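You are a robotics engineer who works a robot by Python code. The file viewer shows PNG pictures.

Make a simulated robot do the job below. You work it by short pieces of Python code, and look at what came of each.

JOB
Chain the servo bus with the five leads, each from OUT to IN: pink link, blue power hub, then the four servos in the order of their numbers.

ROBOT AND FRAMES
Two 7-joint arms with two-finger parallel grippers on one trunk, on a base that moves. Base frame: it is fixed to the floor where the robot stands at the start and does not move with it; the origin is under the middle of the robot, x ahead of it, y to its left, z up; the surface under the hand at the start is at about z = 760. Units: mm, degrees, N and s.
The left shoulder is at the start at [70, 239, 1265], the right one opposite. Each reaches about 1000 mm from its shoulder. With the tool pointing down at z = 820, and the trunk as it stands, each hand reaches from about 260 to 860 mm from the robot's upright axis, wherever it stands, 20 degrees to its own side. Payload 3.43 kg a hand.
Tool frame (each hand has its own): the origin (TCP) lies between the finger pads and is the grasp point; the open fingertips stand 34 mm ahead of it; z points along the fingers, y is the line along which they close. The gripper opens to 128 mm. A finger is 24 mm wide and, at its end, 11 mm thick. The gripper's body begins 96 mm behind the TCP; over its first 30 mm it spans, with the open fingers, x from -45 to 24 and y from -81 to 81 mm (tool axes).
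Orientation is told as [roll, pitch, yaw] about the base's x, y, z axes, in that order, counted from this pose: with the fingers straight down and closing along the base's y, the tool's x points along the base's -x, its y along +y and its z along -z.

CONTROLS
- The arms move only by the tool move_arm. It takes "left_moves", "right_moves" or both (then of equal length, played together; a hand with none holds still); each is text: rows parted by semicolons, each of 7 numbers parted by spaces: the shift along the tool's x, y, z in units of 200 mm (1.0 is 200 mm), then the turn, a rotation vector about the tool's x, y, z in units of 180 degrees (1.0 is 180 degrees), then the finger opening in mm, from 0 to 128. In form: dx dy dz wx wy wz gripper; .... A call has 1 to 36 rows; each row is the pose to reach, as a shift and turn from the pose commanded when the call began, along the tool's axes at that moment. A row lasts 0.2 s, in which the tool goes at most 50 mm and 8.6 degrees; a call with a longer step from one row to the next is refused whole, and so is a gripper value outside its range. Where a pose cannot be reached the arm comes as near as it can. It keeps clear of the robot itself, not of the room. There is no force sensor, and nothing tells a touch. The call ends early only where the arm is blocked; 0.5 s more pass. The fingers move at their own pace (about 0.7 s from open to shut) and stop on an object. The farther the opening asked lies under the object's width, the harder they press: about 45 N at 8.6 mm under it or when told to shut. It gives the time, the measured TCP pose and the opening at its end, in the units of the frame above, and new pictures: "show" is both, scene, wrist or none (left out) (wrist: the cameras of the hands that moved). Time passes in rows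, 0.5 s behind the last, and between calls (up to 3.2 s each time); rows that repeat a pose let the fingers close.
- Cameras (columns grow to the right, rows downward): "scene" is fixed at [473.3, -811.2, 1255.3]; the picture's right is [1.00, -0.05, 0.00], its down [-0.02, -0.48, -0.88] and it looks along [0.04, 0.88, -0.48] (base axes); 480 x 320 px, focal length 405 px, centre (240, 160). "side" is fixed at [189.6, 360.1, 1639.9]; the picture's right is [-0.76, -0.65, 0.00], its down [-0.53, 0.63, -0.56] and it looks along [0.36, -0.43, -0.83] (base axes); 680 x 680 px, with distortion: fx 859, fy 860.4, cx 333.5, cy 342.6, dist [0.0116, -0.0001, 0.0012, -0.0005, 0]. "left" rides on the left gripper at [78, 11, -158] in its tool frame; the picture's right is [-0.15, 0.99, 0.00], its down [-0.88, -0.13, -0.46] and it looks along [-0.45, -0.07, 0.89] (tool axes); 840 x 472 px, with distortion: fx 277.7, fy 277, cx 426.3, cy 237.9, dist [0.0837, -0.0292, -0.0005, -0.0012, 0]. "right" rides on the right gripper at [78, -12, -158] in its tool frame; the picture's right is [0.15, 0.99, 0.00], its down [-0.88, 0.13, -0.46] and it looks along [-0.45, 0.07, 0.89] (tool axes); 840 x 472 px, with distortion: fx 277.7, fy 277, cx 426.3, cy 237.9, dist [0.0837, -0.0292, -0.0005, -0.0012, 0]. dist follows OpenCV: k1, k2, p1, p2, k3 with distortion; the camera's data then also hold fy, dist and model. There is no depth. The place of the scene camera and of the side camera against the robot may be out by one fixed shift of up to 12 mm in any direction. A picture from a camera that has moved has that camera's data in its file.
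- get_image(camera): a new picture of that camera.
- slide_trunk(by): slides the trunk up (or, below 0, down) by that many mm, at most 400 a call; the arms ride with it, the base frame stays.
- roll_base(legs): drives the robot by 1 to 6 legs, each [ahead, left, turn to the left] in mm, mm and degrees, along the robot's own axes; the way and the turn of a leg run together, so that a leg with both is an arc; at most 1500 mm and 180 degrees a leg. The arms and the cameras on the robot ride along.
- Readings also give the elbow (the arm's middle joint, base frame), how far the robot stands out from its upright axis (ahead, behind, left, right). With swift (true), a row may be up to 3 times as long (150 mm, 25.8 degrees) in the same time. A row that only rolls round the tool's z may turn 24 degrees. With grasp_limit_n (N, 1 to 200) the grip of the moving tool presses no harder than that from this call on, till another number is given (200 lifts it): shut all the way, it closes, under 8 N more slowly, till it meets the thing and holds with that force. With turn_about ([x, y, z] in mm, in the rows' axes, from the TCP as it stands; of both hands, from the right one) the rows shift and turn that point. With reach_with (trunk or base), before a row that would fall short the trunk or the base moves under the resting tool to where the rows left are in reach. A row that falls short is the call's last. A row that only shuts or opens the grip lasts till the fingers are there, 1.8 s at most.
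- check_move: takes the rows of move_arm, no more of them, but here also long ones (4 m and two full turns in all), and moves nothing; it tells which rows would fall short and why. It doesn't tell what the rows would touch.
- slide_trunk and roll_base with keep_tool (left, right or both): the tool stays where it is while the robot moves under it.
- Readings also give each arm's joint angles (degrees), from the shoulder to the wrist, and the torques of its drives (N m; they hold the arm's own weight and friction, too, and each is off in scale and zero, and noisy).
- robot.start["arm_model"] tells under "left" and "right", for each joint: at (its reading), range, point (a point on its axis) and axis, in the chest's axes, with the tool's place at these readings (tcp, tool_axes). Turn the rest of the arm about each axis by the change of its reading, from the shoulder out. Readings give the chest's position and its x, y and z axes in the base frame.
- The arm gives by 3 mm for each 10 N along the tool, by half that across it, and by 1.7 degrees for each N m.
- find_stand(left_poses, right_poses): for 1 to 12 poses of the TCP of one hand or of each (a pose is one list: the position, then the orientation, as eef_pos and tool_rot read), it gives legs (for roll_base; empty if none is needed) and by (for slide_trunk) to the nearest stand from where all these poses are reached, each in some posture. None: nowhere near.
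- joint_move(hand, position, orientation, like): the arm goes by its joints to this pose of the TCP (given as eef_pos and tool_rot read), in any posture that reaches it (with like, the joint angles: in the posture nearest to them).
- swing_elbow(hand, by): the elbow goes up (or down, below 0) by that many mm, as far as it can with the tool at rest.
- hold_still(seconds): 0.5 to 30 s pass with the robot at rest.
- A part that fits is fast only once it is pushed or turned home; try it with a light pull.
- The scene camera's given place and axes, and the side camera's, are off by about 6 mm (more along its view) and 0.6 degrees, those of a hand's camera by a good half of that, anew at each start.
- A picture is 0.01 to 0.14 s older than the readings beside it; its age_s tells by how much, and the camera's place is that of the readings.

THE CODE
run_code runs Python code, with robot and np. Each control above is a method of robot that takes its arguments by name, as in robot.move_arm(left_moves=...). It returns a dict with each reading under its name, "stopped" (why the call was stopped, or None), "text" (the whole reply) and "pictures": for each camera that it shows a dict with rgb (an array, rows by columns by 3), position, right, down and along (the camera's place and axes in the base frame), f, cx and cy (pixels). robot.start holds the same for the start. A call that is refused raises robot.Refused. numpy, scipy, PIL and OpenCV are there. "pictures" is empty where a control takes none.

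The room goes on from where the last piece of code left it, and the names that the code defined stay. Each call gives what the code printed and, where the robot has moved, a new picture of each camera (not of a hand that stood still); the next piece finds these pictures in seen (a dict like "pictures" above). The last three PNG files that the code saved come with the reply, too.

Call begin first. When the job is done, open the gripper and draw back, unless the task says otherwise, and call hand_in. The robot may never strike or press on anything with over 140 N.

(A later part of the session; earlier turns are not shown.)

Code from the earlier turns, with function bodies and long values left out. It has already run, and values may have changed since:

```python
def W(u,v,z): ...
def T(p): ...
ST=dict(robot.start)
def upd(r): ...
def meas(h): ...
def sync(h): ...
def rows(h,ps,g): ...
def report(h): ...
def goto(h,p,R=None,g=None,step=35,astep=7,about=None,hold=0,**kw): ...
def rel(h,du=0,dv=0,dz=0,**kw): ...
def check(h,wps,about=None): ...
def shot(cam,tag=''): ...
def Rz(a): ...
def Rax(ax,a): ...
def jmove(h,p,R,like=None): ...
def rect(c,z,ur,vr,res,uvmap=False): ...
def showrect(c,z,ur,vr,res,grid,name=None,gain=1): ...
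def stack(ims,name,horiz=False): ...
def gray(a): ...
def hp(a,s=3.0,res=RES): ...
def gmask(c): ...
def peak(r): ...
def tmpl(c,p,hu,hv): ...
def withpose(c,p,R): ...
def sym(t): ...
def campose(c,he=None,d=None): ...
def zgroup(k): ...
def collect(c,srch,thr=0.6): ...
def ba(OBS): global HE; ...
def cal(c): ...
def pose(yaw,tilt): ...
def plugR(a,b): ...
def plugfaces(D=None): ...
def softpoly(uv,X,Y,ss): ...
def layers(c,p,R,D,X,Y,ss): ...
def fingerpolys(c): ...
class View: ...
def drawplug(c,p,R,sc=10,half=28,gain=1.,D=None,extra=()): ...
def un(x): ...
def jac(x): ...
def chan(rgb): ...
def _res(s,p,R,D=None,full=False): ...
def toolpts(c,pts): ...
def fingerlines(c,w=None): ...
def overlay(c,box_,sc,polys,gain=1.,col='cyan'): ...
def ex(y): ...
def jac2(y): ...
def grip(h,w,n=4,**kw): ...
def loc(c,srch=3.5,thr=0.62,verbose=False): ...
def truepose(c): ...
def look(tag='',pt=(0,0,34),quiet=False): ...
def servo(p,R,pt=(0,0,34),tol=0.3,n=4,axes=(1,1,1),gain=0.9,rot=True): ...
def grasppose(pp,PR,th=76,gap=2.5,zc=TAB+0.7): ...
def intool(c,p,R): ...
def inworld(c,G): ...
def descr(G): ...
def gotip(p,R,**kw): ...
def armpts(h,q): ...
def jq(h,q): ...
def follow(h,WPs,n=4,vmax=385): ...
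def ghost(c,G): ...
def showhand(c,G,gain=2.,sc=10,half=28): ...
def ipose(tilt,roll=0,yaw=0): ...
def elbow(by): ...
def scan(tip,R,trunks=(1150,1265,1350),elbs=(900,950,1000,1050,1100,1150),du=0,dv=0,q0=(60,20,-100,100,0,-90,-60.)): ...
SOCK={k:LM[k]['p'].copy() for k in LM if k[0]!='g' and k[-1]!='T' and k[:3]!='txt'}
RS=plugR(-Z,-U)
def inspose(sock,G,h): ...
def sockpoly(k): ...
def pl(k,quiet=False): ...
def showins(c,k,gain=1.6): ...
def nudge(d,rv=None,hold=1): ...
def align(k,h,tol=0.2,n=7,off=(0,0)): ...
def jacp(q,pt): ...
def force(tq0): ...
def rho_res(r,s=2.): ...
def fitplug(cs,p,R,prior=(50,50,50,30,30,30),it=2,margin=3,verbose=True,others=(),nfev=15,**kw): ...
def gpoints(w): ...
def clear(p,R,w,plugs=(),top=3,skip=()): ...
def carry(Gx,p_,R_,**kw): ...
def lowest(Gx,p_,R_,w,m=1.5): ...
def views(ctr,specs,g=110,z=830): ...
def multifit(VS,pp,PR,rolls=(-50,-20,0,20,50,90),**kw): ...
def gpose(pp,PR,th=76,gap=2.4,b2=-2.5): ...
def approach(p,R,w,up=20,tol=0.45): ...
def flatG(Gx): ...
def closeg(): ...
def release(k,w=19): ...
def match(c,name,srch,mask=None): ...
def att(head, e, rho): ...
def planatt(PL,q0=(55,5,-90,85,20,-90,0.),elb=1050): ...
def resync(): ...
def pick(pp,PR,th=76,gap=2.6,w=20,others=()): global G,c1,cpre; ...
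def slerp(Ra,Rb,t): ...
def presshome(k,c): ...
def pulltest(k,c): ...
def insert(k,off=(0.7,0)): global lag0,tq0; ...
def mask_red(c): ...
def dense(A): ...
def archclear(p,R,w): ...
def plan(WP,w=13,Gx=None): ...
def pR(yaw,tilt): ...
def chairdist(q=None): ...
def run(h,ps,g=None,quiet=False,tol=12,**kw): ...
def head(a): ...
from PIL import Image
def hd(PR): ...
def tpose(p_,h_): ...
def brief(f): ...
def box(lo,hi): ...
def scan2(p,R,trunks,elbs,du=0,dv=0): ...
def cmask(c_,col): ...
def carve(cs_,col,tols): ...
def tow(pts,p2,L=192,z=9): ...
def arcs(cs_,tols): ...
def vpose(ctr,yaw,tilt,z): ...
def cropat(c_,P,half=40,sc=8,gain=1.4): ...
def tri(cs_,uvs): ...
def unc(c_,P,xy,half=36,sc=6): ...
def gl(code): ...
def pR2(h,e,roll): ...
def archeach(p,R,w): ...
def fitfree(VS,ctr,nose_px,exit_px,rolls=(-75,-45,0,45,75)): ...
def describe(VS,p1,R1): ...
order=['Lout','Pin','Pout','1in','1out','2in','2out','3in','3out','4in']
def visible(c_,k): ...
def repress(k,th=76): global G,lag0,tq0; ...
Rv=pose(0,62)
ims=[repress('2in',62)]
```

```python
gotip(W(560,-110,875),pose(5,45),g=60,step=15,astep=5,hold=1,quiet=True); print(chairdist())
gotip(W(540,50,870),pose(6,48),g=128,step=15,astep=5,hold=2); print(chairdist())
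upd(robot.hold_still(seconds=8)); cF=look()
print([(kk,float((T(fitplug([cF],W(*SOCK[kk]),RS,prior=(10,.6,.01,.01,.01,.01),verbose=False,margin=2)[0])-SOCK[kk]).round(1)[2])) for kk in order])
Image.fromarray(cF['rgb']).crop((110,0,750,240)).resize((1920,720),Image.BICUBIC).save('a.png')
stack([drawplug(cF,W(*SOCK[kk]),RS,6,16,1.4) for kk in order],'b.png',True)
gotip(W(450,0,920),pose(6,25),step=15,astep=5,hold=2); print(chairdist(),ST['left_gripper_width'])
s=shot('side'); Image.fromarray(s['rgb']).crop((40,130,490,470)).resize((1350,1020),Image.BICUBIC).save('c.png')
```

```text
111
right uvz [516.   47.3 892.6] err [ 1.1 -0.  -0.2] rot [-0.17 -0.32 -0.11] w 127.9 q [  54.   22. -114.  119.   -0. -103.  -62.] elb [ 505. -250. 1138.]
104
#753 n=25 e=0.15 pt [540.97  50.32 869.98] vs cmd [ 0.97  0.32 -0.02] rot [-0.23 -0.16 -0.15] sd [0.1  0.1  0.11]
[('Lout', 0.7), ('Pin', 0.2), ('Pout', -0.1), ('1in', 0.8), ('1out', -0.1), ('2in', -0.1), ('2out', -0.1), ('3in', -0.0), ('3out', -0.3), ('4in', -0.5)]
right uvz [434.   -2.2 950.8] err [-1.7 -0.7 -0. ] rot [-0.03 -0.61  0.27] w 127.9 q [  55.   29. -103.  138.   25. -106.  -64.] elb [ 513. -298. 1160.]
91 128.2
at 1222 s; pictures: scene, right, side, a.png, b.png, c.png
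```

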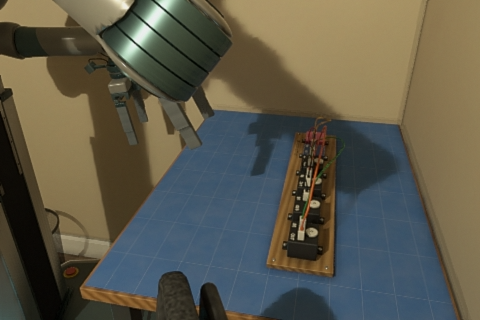

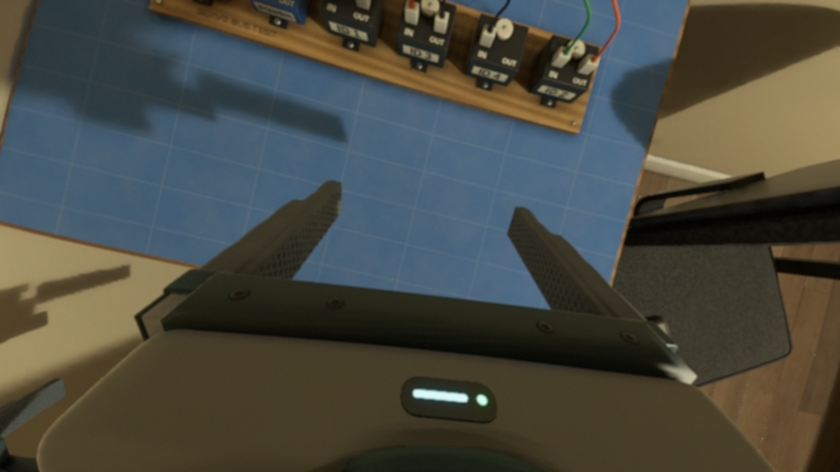

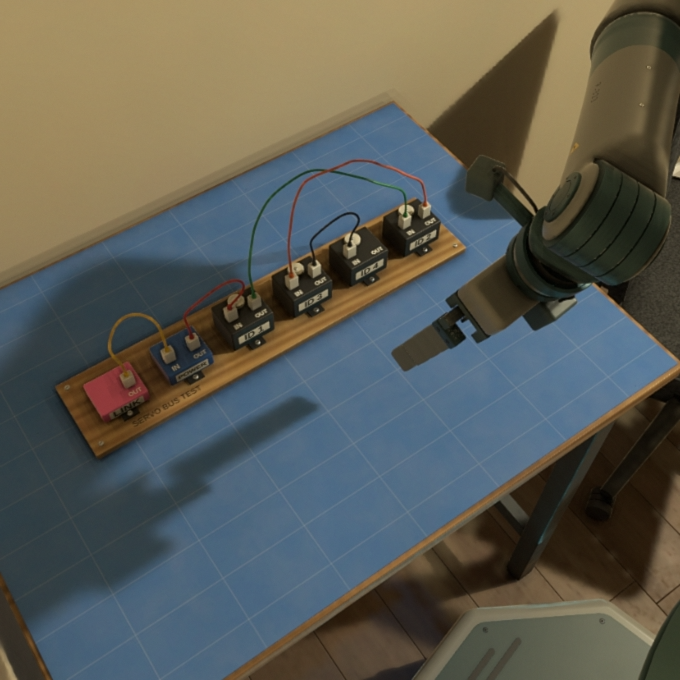

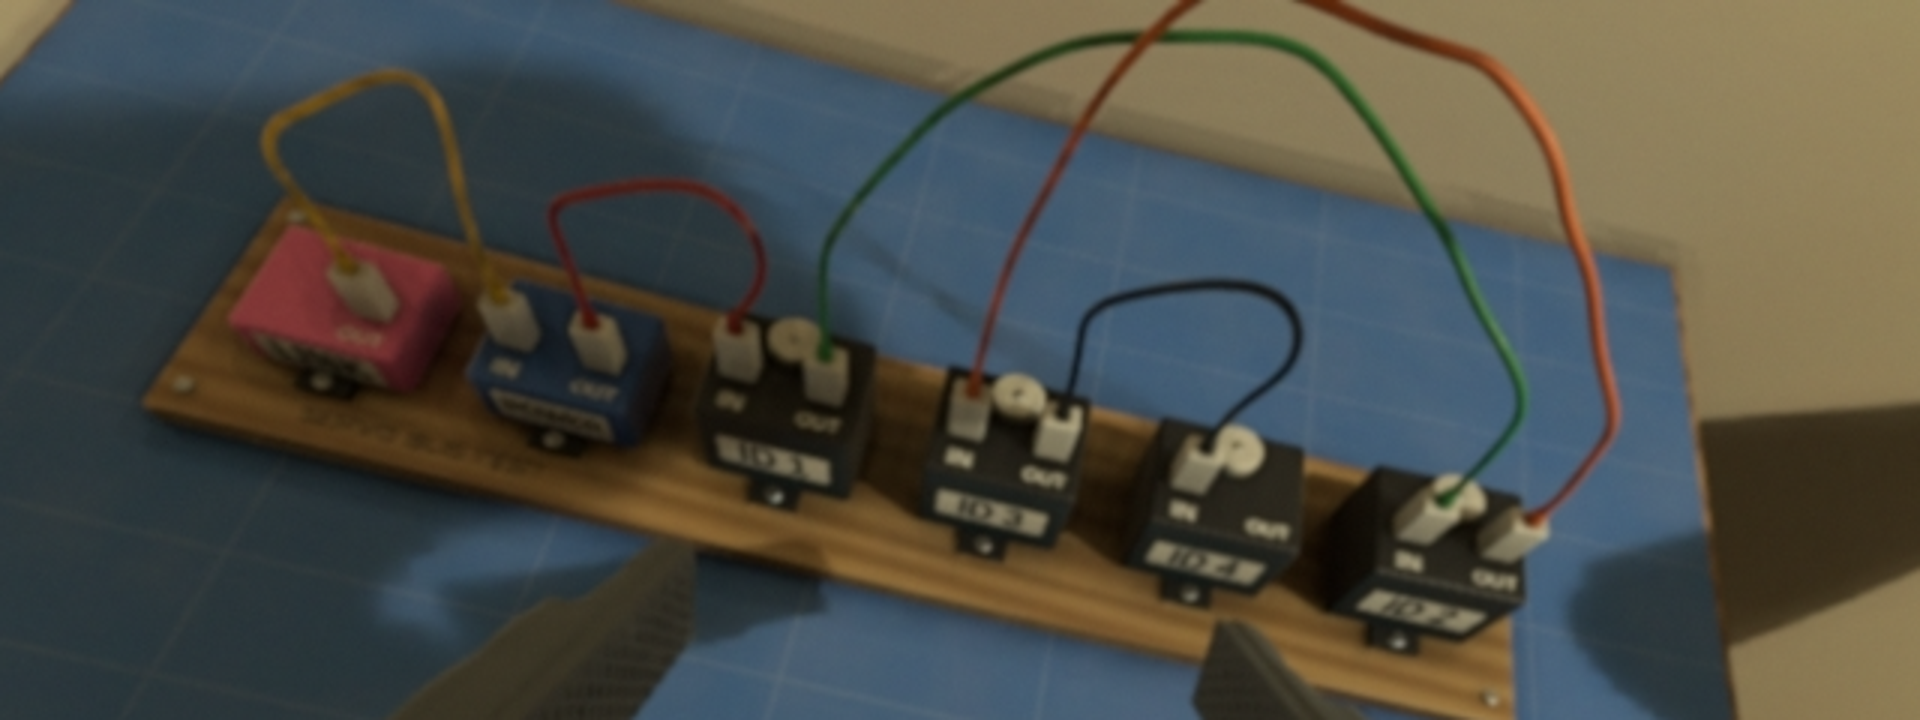

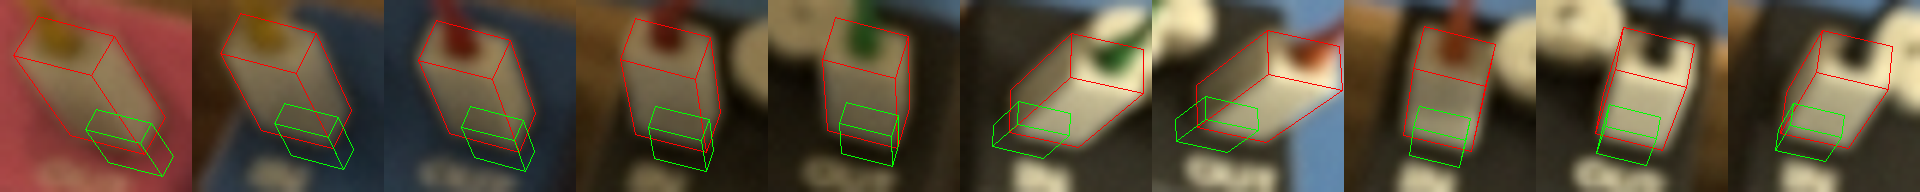

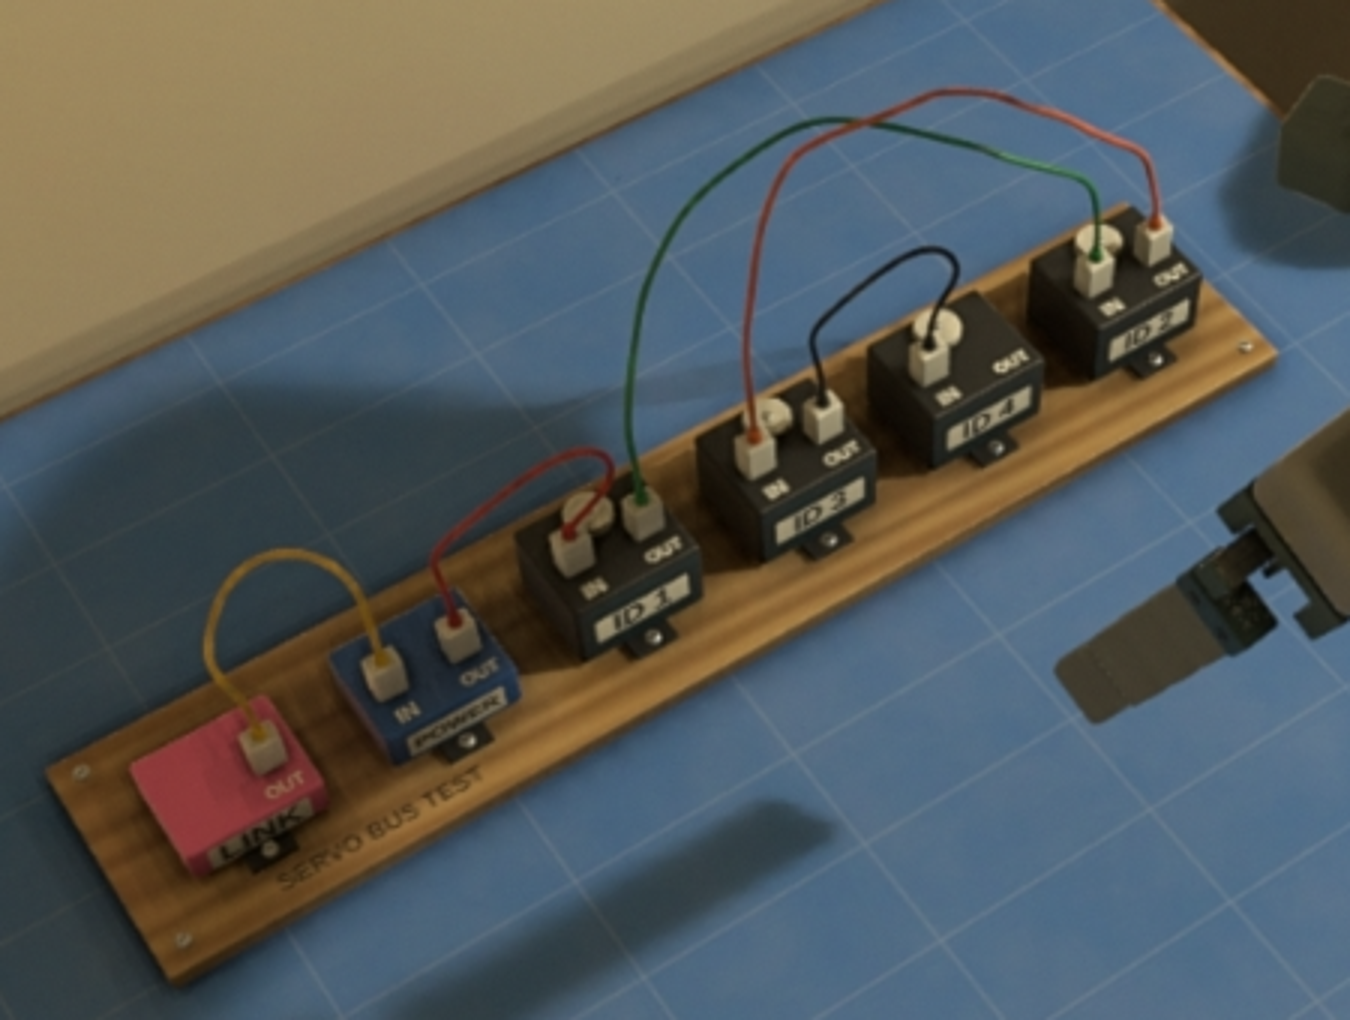

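```python
gotip(W(540,120,865),pose(6,52),g=18.5,step=15,astep=5,hold=1); print(chairdist())
ims=[repress('1in',76)]
ims.append(repress('Pin',64)); stack(ims,'a.png',True)
```

```text
right uvz [512.1 117.1 886. ] err [-1.3 -0.1  0.1] rot [-0.14 -0.42 -0.02] w 18.0 q [  53.   12. -113.  110.   -2. -105.  -62.] elb [ 496. -180. 1122.]
156
1in [(3.2, '1'), (5.2, '1out'), (6.4, '1horn')]
  servo #756 n=16 err [ 1.62 -0.08 -0.37] rot [ 0.08 -0.13  0.  ]
  servo #757 n=15 err [-0.18  0.11 -0.46] rot [ 0.06 -0.12 -0.03]
  servo #758 n=13 err [ 2.56  1.03 -1.14] rot [ 0.05 -0.1  -0.02]
  servo #759 n=12 err [ 0.8   0.53 -1.04] rot [ 0.08 -0.13 -0.02]
  servo #760 n=15 err [-0.23  0.56 -0.01] rot [ 0.07 -0.13 -0.03]
  servo #761 n=13 err [ 0.15 -0.1  -0.06] rot [ 0.07 -0.19 -0.03]
chair 208
 #763 n=14 nose du,dv -0.04  0.11  shoulder h  0.02 rot [-0.34 -0.   -0.29] lag [-2.01 -1.27  1.49] tq [23.62, -3.55, 7.55, 3.14, -1.01, 0.03, 0.42] 12.0
  #764 n=15 du  0.06 dv  0.11 h -0.03 lag  1.1 Fz   3.5 w 12.0
  #765 n=13 du  0.06 dv  0.10 h -0.03 lag  2.4 Fz   7.2 w 12.0
  #766 n=14 du  0.08 dv  0.12 h -0.07 lag  3.5 Fz   8.5 w 12.0
  #767 n=12 du  0.04 dv  0.19 h -0.24 lag  4.5 Fz  11.8 w 12.0
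  #768 n=13 du  0.08 dv  0.21 h -0.35 lag  5.6 Fz  14.6 w 12.0
  #769 n=13 du  0.10 dv  0.25 h -0.41 lag  6.8 Fz  16.6 w 12.0
  pull: h -0.22 (was -0.41) Fz -2.4
  press again: h -0.19 Fz 11.4
  rest: h -0.28 Fz 4.4
=> 1in True True
right uvz [596.8 146.4 837.2] err [-2.8 -1.3  1.1] rot [-0.29  0.1   0.05] w 17.7 q [  48.    2. -120.   77.  -16. -102.  -53.] elb [ 457. -116. 1095.]
#775 n=16 e=0.11 pt [629.98 146.73 828.32] vs cmd [-2.6  -0.93  0.43] rot [-0.23  0.2   0.02] sd [0.07 0.07 0.06]
Pin [(3.1, 'P'), (5.3, 'Pout'), (20.2, 'Ptab')]
  servo #777 n=16 err [-0.49  0.78  0.43] rot [ 0.   -0.04  0.02]
  servo #778 n=15 err [-0.44  0.44  0.78] rot [ 0.02 -0.02  0.01]
  servo #779 n=14 err [ 0.42 -0.91 -0.63] rot [ 0.02 -0.03 -0.01]
  servo #780 n=15 err [0.2  0.14 0.17] rot [ 0.01 -0.05  0.01]
  servo #781 n=13 err [ 1.14  0.03 -1.08] rot [ 0.02 -0.05  0.  ]
  servo #782 n=13 err [ 1.36  0.26 -0.86] rot [ 0.01 -0.04  0.01]
  servo #783 n=13 err [0.4  0.43 0.18] rot [ 0.03 -0.03  0.03]
chair 272
 #785 n=12 nose du,dv  0.02  0.13  shoulder h  0.01 rot [-0.16 -0.    0.03] lag [ 0.32 -0.28 -0.34] tq [24.59, -5.33, 6.45, 4.02, -0.34, -0.12, 0.38] 11.8
  #786 n=13 du -0.00 dv  0.14 h -0.01 lag  1.2 Fz   1.8 w 11.8
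  #787 n=13 du  0.02 dv  0.12 h  0.00 lag  2.4 Fz   5.1 w 11.8
  #788 n=14 du -0.01 dv  0.13 h  0.00 lag  3.6 Fz   7.4 w 11.8
  #789 n=12 du  0.05 dv  0.11 h -0.06 lag  4.7 Fz   8.3 w 11.8
  #790 n=13 du  0.08 dv  0.07 h -0.17 lag  5.8 Fz  12.0 w 11.8
  #791 n=13 du  0.08 dv  0.05 h -0.20 lag  7.0 Fz  12.9 w 11.8
  #792 n=13 du  0.10 dv  0.07 h -0.27 lag  8.1 Fz  18.0 w 11.8
  pull: h -0.12 (was -0.27) Fz -2.8
  press again: h -0.13 Fz 10.4
  rest: h -0.14 Fz 0.7
=> Pin True True
right uvz [604.8 229.7 835.1] err [ 0.2 -1.8  0.4] rot [-0.13  0.3  -0.06] w 17.8 q [  50.   -5. -112.   70.   -5.  -92.  -59.] elb [ 452.  -58. 1107.]
#797 n=14 e=0.09 pt [635.59 229.81 819.56] vs cmd [ 0.43 -1.77 -0.23] rot [-0.13  0.25 -0.05] sd [0.06 0.08 0.07]
at 1268 s; pictures: scene, right, side, b.png, a.png
```

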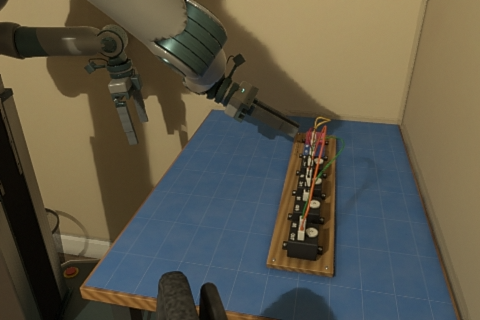

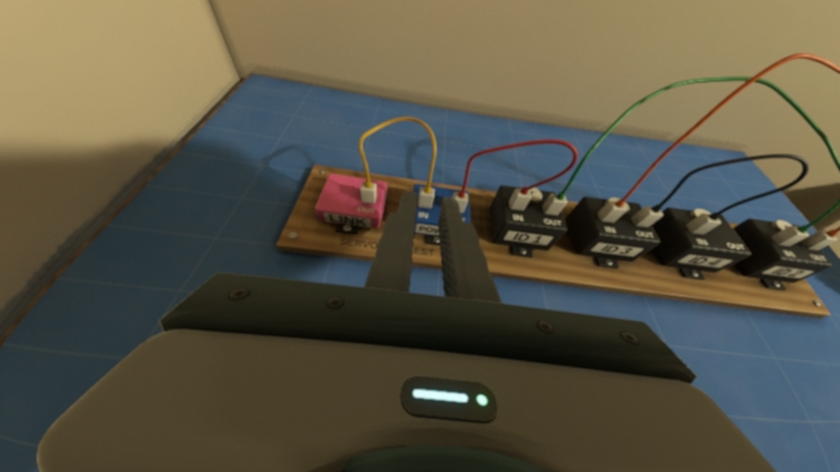

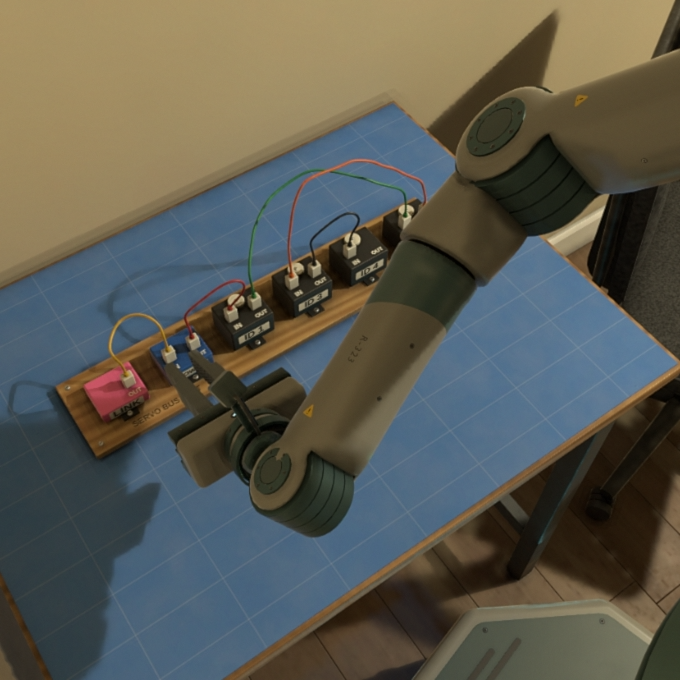

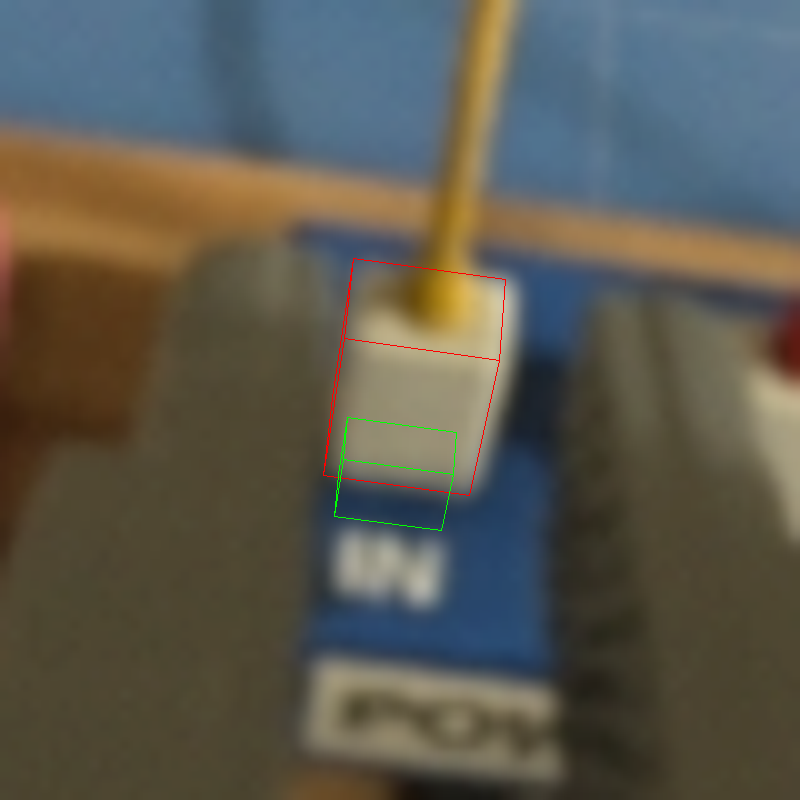

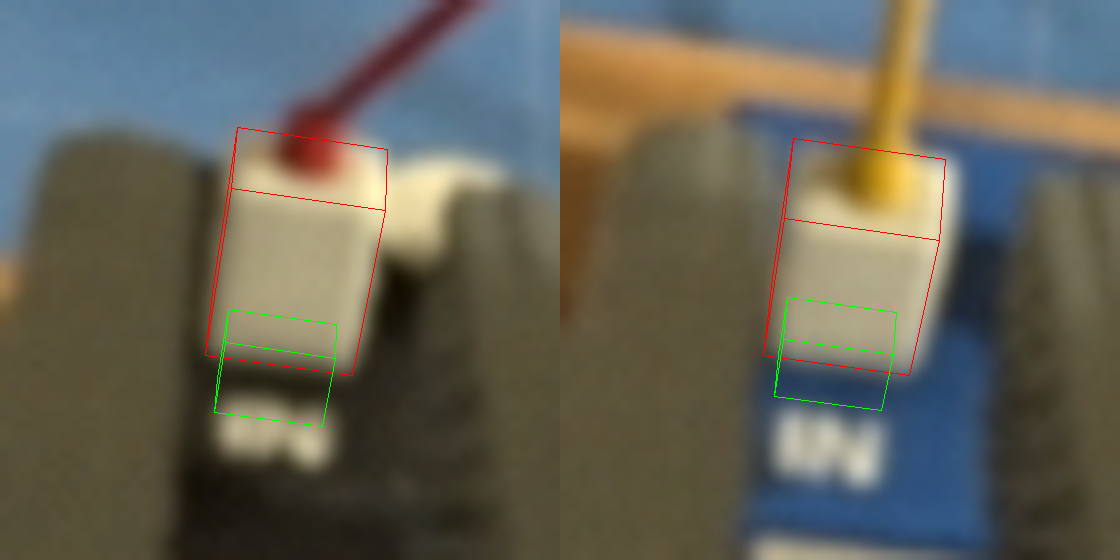

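```python
gotip(W(585,215,840),pose(8,62),g=100,step=12,astep=4,hold=2,quiet=True); cA=look()
gotip(W(540,60,872),pose(6,50),g=128,step=15,astep=5,hold=2); upd(robot.hold_still(seconds=4)); cF=look()
stack([drawplug(cA,W(*SOCK[kk]),RS,9,22,1.4) for kk in order[:4]],'b.png',True)
print([(kk,float((T(fitplug([cF],W(*SOCK[kk]),RS,prior=(10,.6,.01,.01,.01,.01),verbose=False,margin=2)[0])-SOCK[kk]).round(1)[2])) for kk in order])
Image.fromarray(cF['rgb']).crop((110,0,750,240)).resize((1920,720),Image.BICUBIC).save('a.png')
gotip(W(450,0,920),pose(6,25),step=15,astep=5,hold=2); print(chairdist())
s=shot('side'); Image.fromarray(s['rgb']).crop((40,130,490,470)).resize((1350,1020),Image.BICUBIC).save('c.png')
```

```text
#798 n=15 e=0.07 pt [583.72 213.45 840.  ] vs cmd [-1.28 -1.55  0.  ] rot [0.04 0.11 0.29] sd [0.1  0.1  0.11]
right uvz [514.6  56.7 894.7] err [ 0.5 -0.6  0.8] rot [0.06 0.01 0.29] w 127.5 q [  54.   20. -115.  118.   -2. -104.  -61.] elb [ 507. -242. 1139.]
#799 n=22 e=0.12 pt [540.56  58.9  871.97] vs cmd [ 0.56 -1.1  -0.03] rot [0.07 0.01 0.29] sd [0.12 0.11 0.12]
[('Lout', -0.4), ('Pin', 0.1), ('Pout', 0.0), ('1in', 0.0), ('1out', -0.0), ('2in', -0.1), ('2out', -0.1), ('3in', 0.3), ('3out', -0.2), ('4in', -0.3)]
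right uvz [436.8  -1.5 951.4] err [ 1.1 -0.   0.6] rot [-0.1   0.09  0.27] w 127.5 q [  56.   29. -104.  138.   26. -105.  -63.] elb [ 514. -299. 1170.]
100
at 1280 s; pictures: scene, right, side, b.png, a.png, c.png
```

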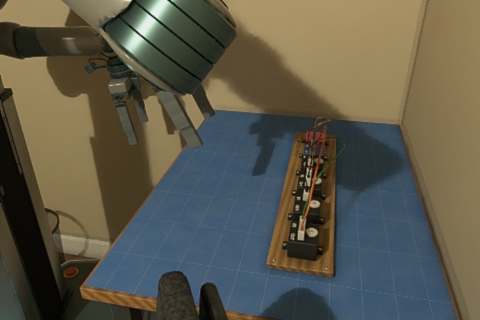

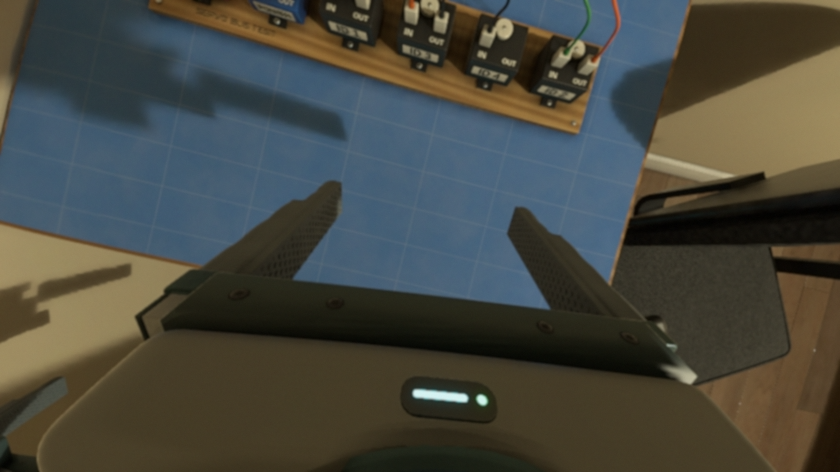

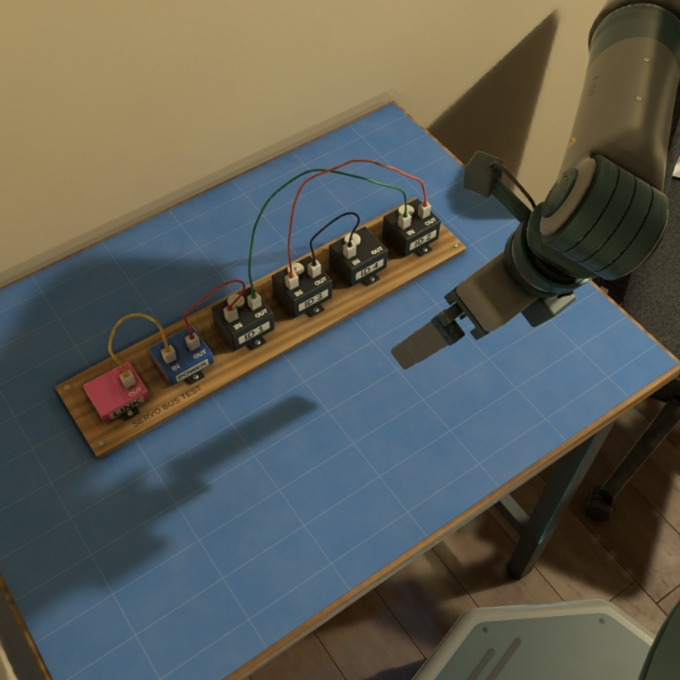

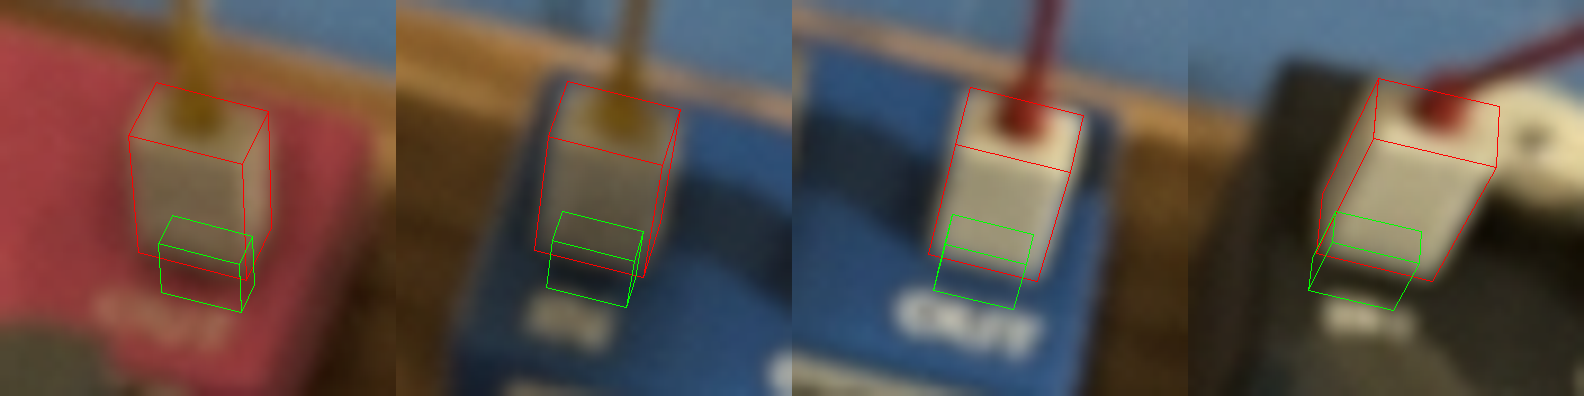

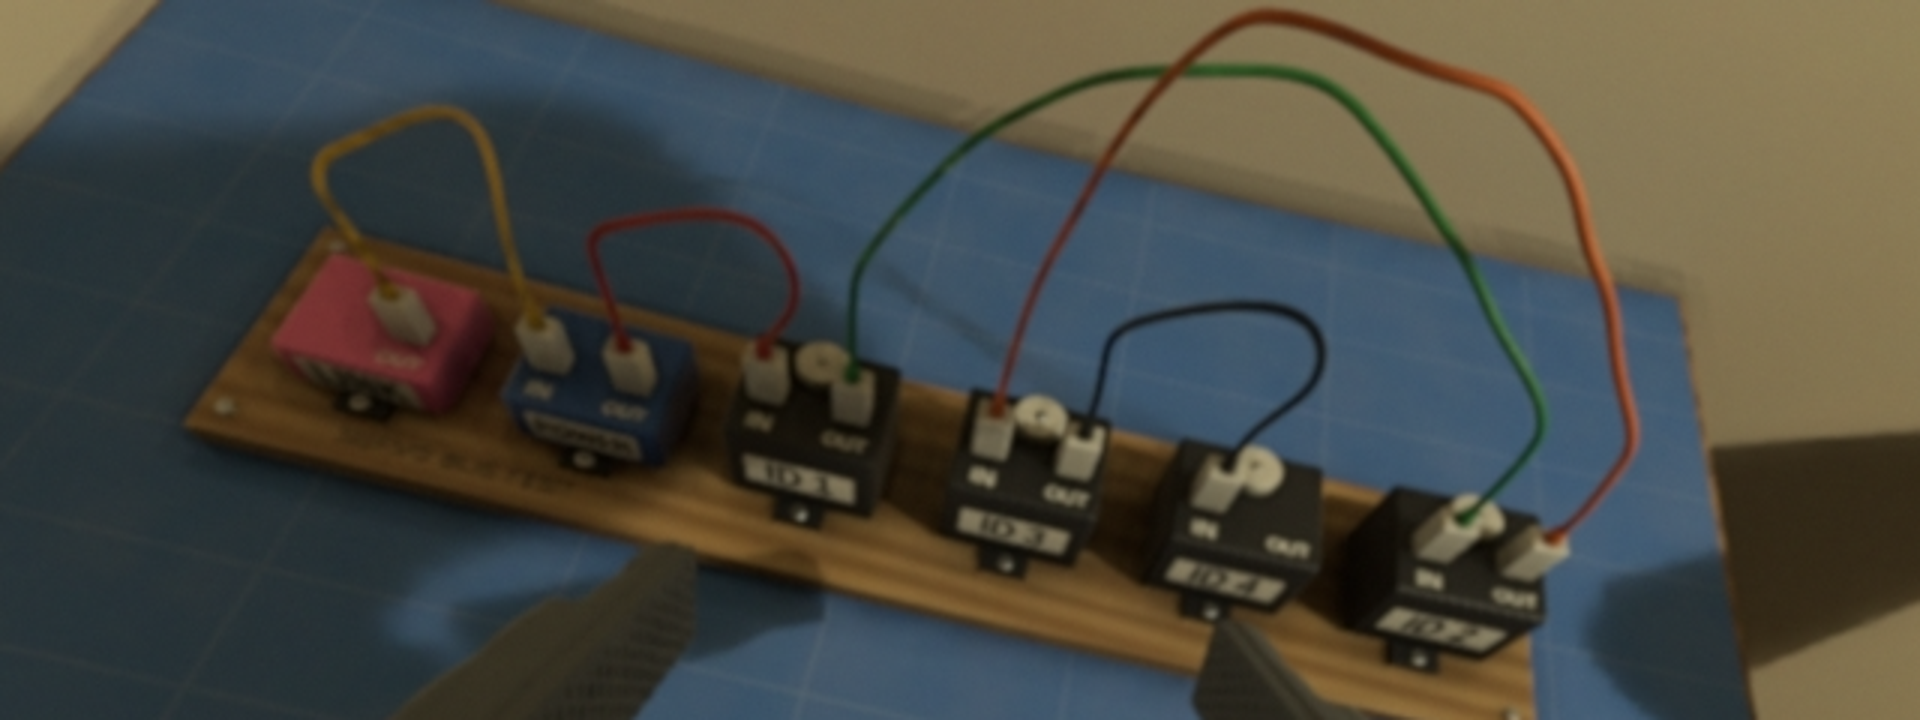

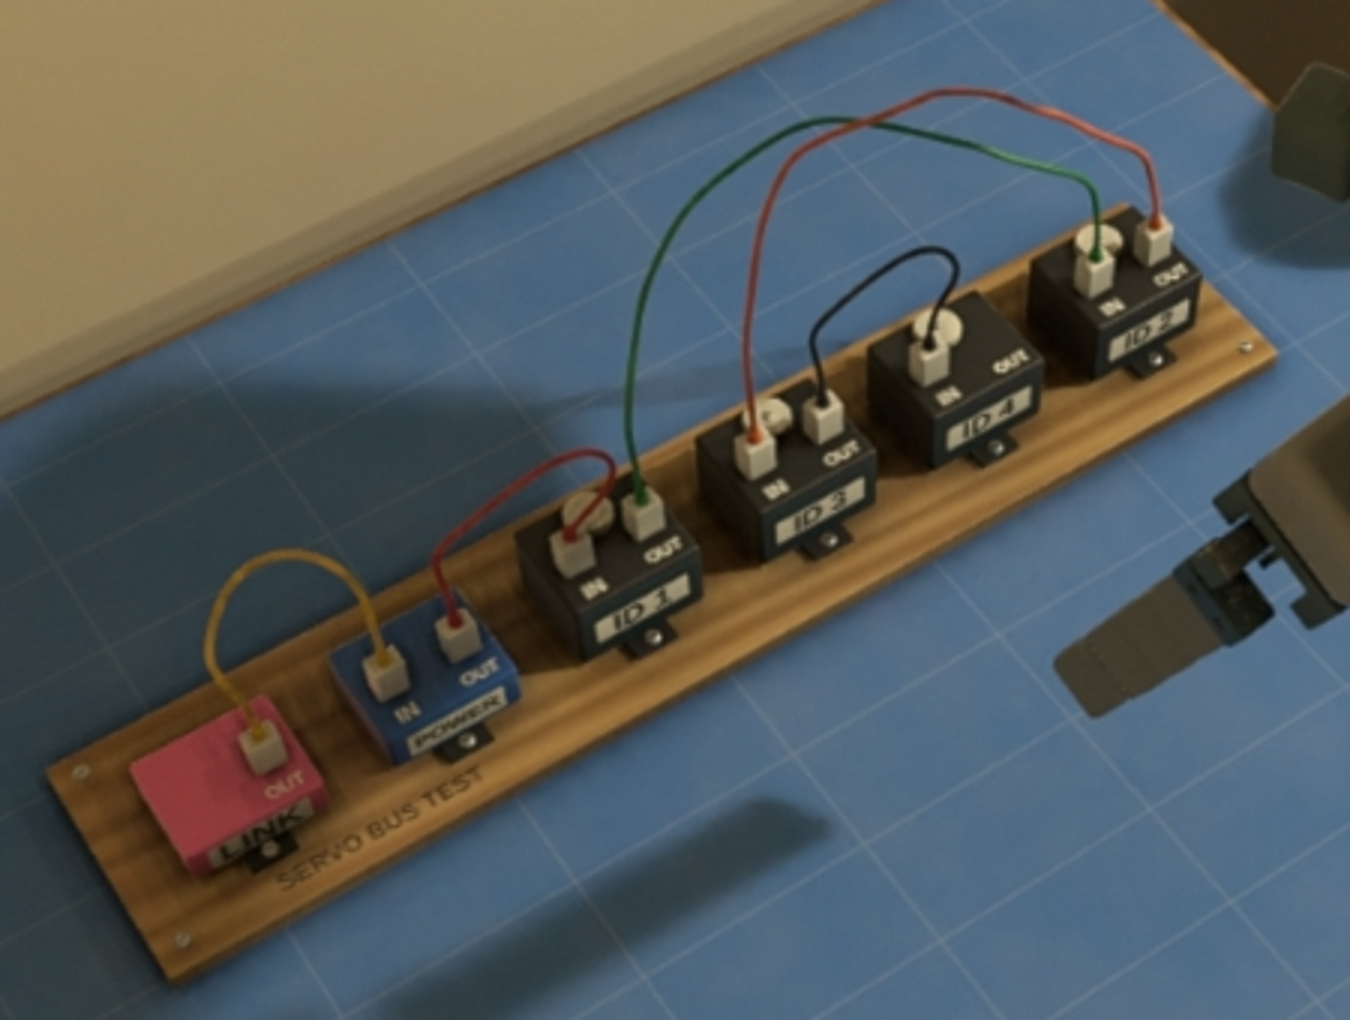

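Request:
hand_in()

```text
Handed in.
```

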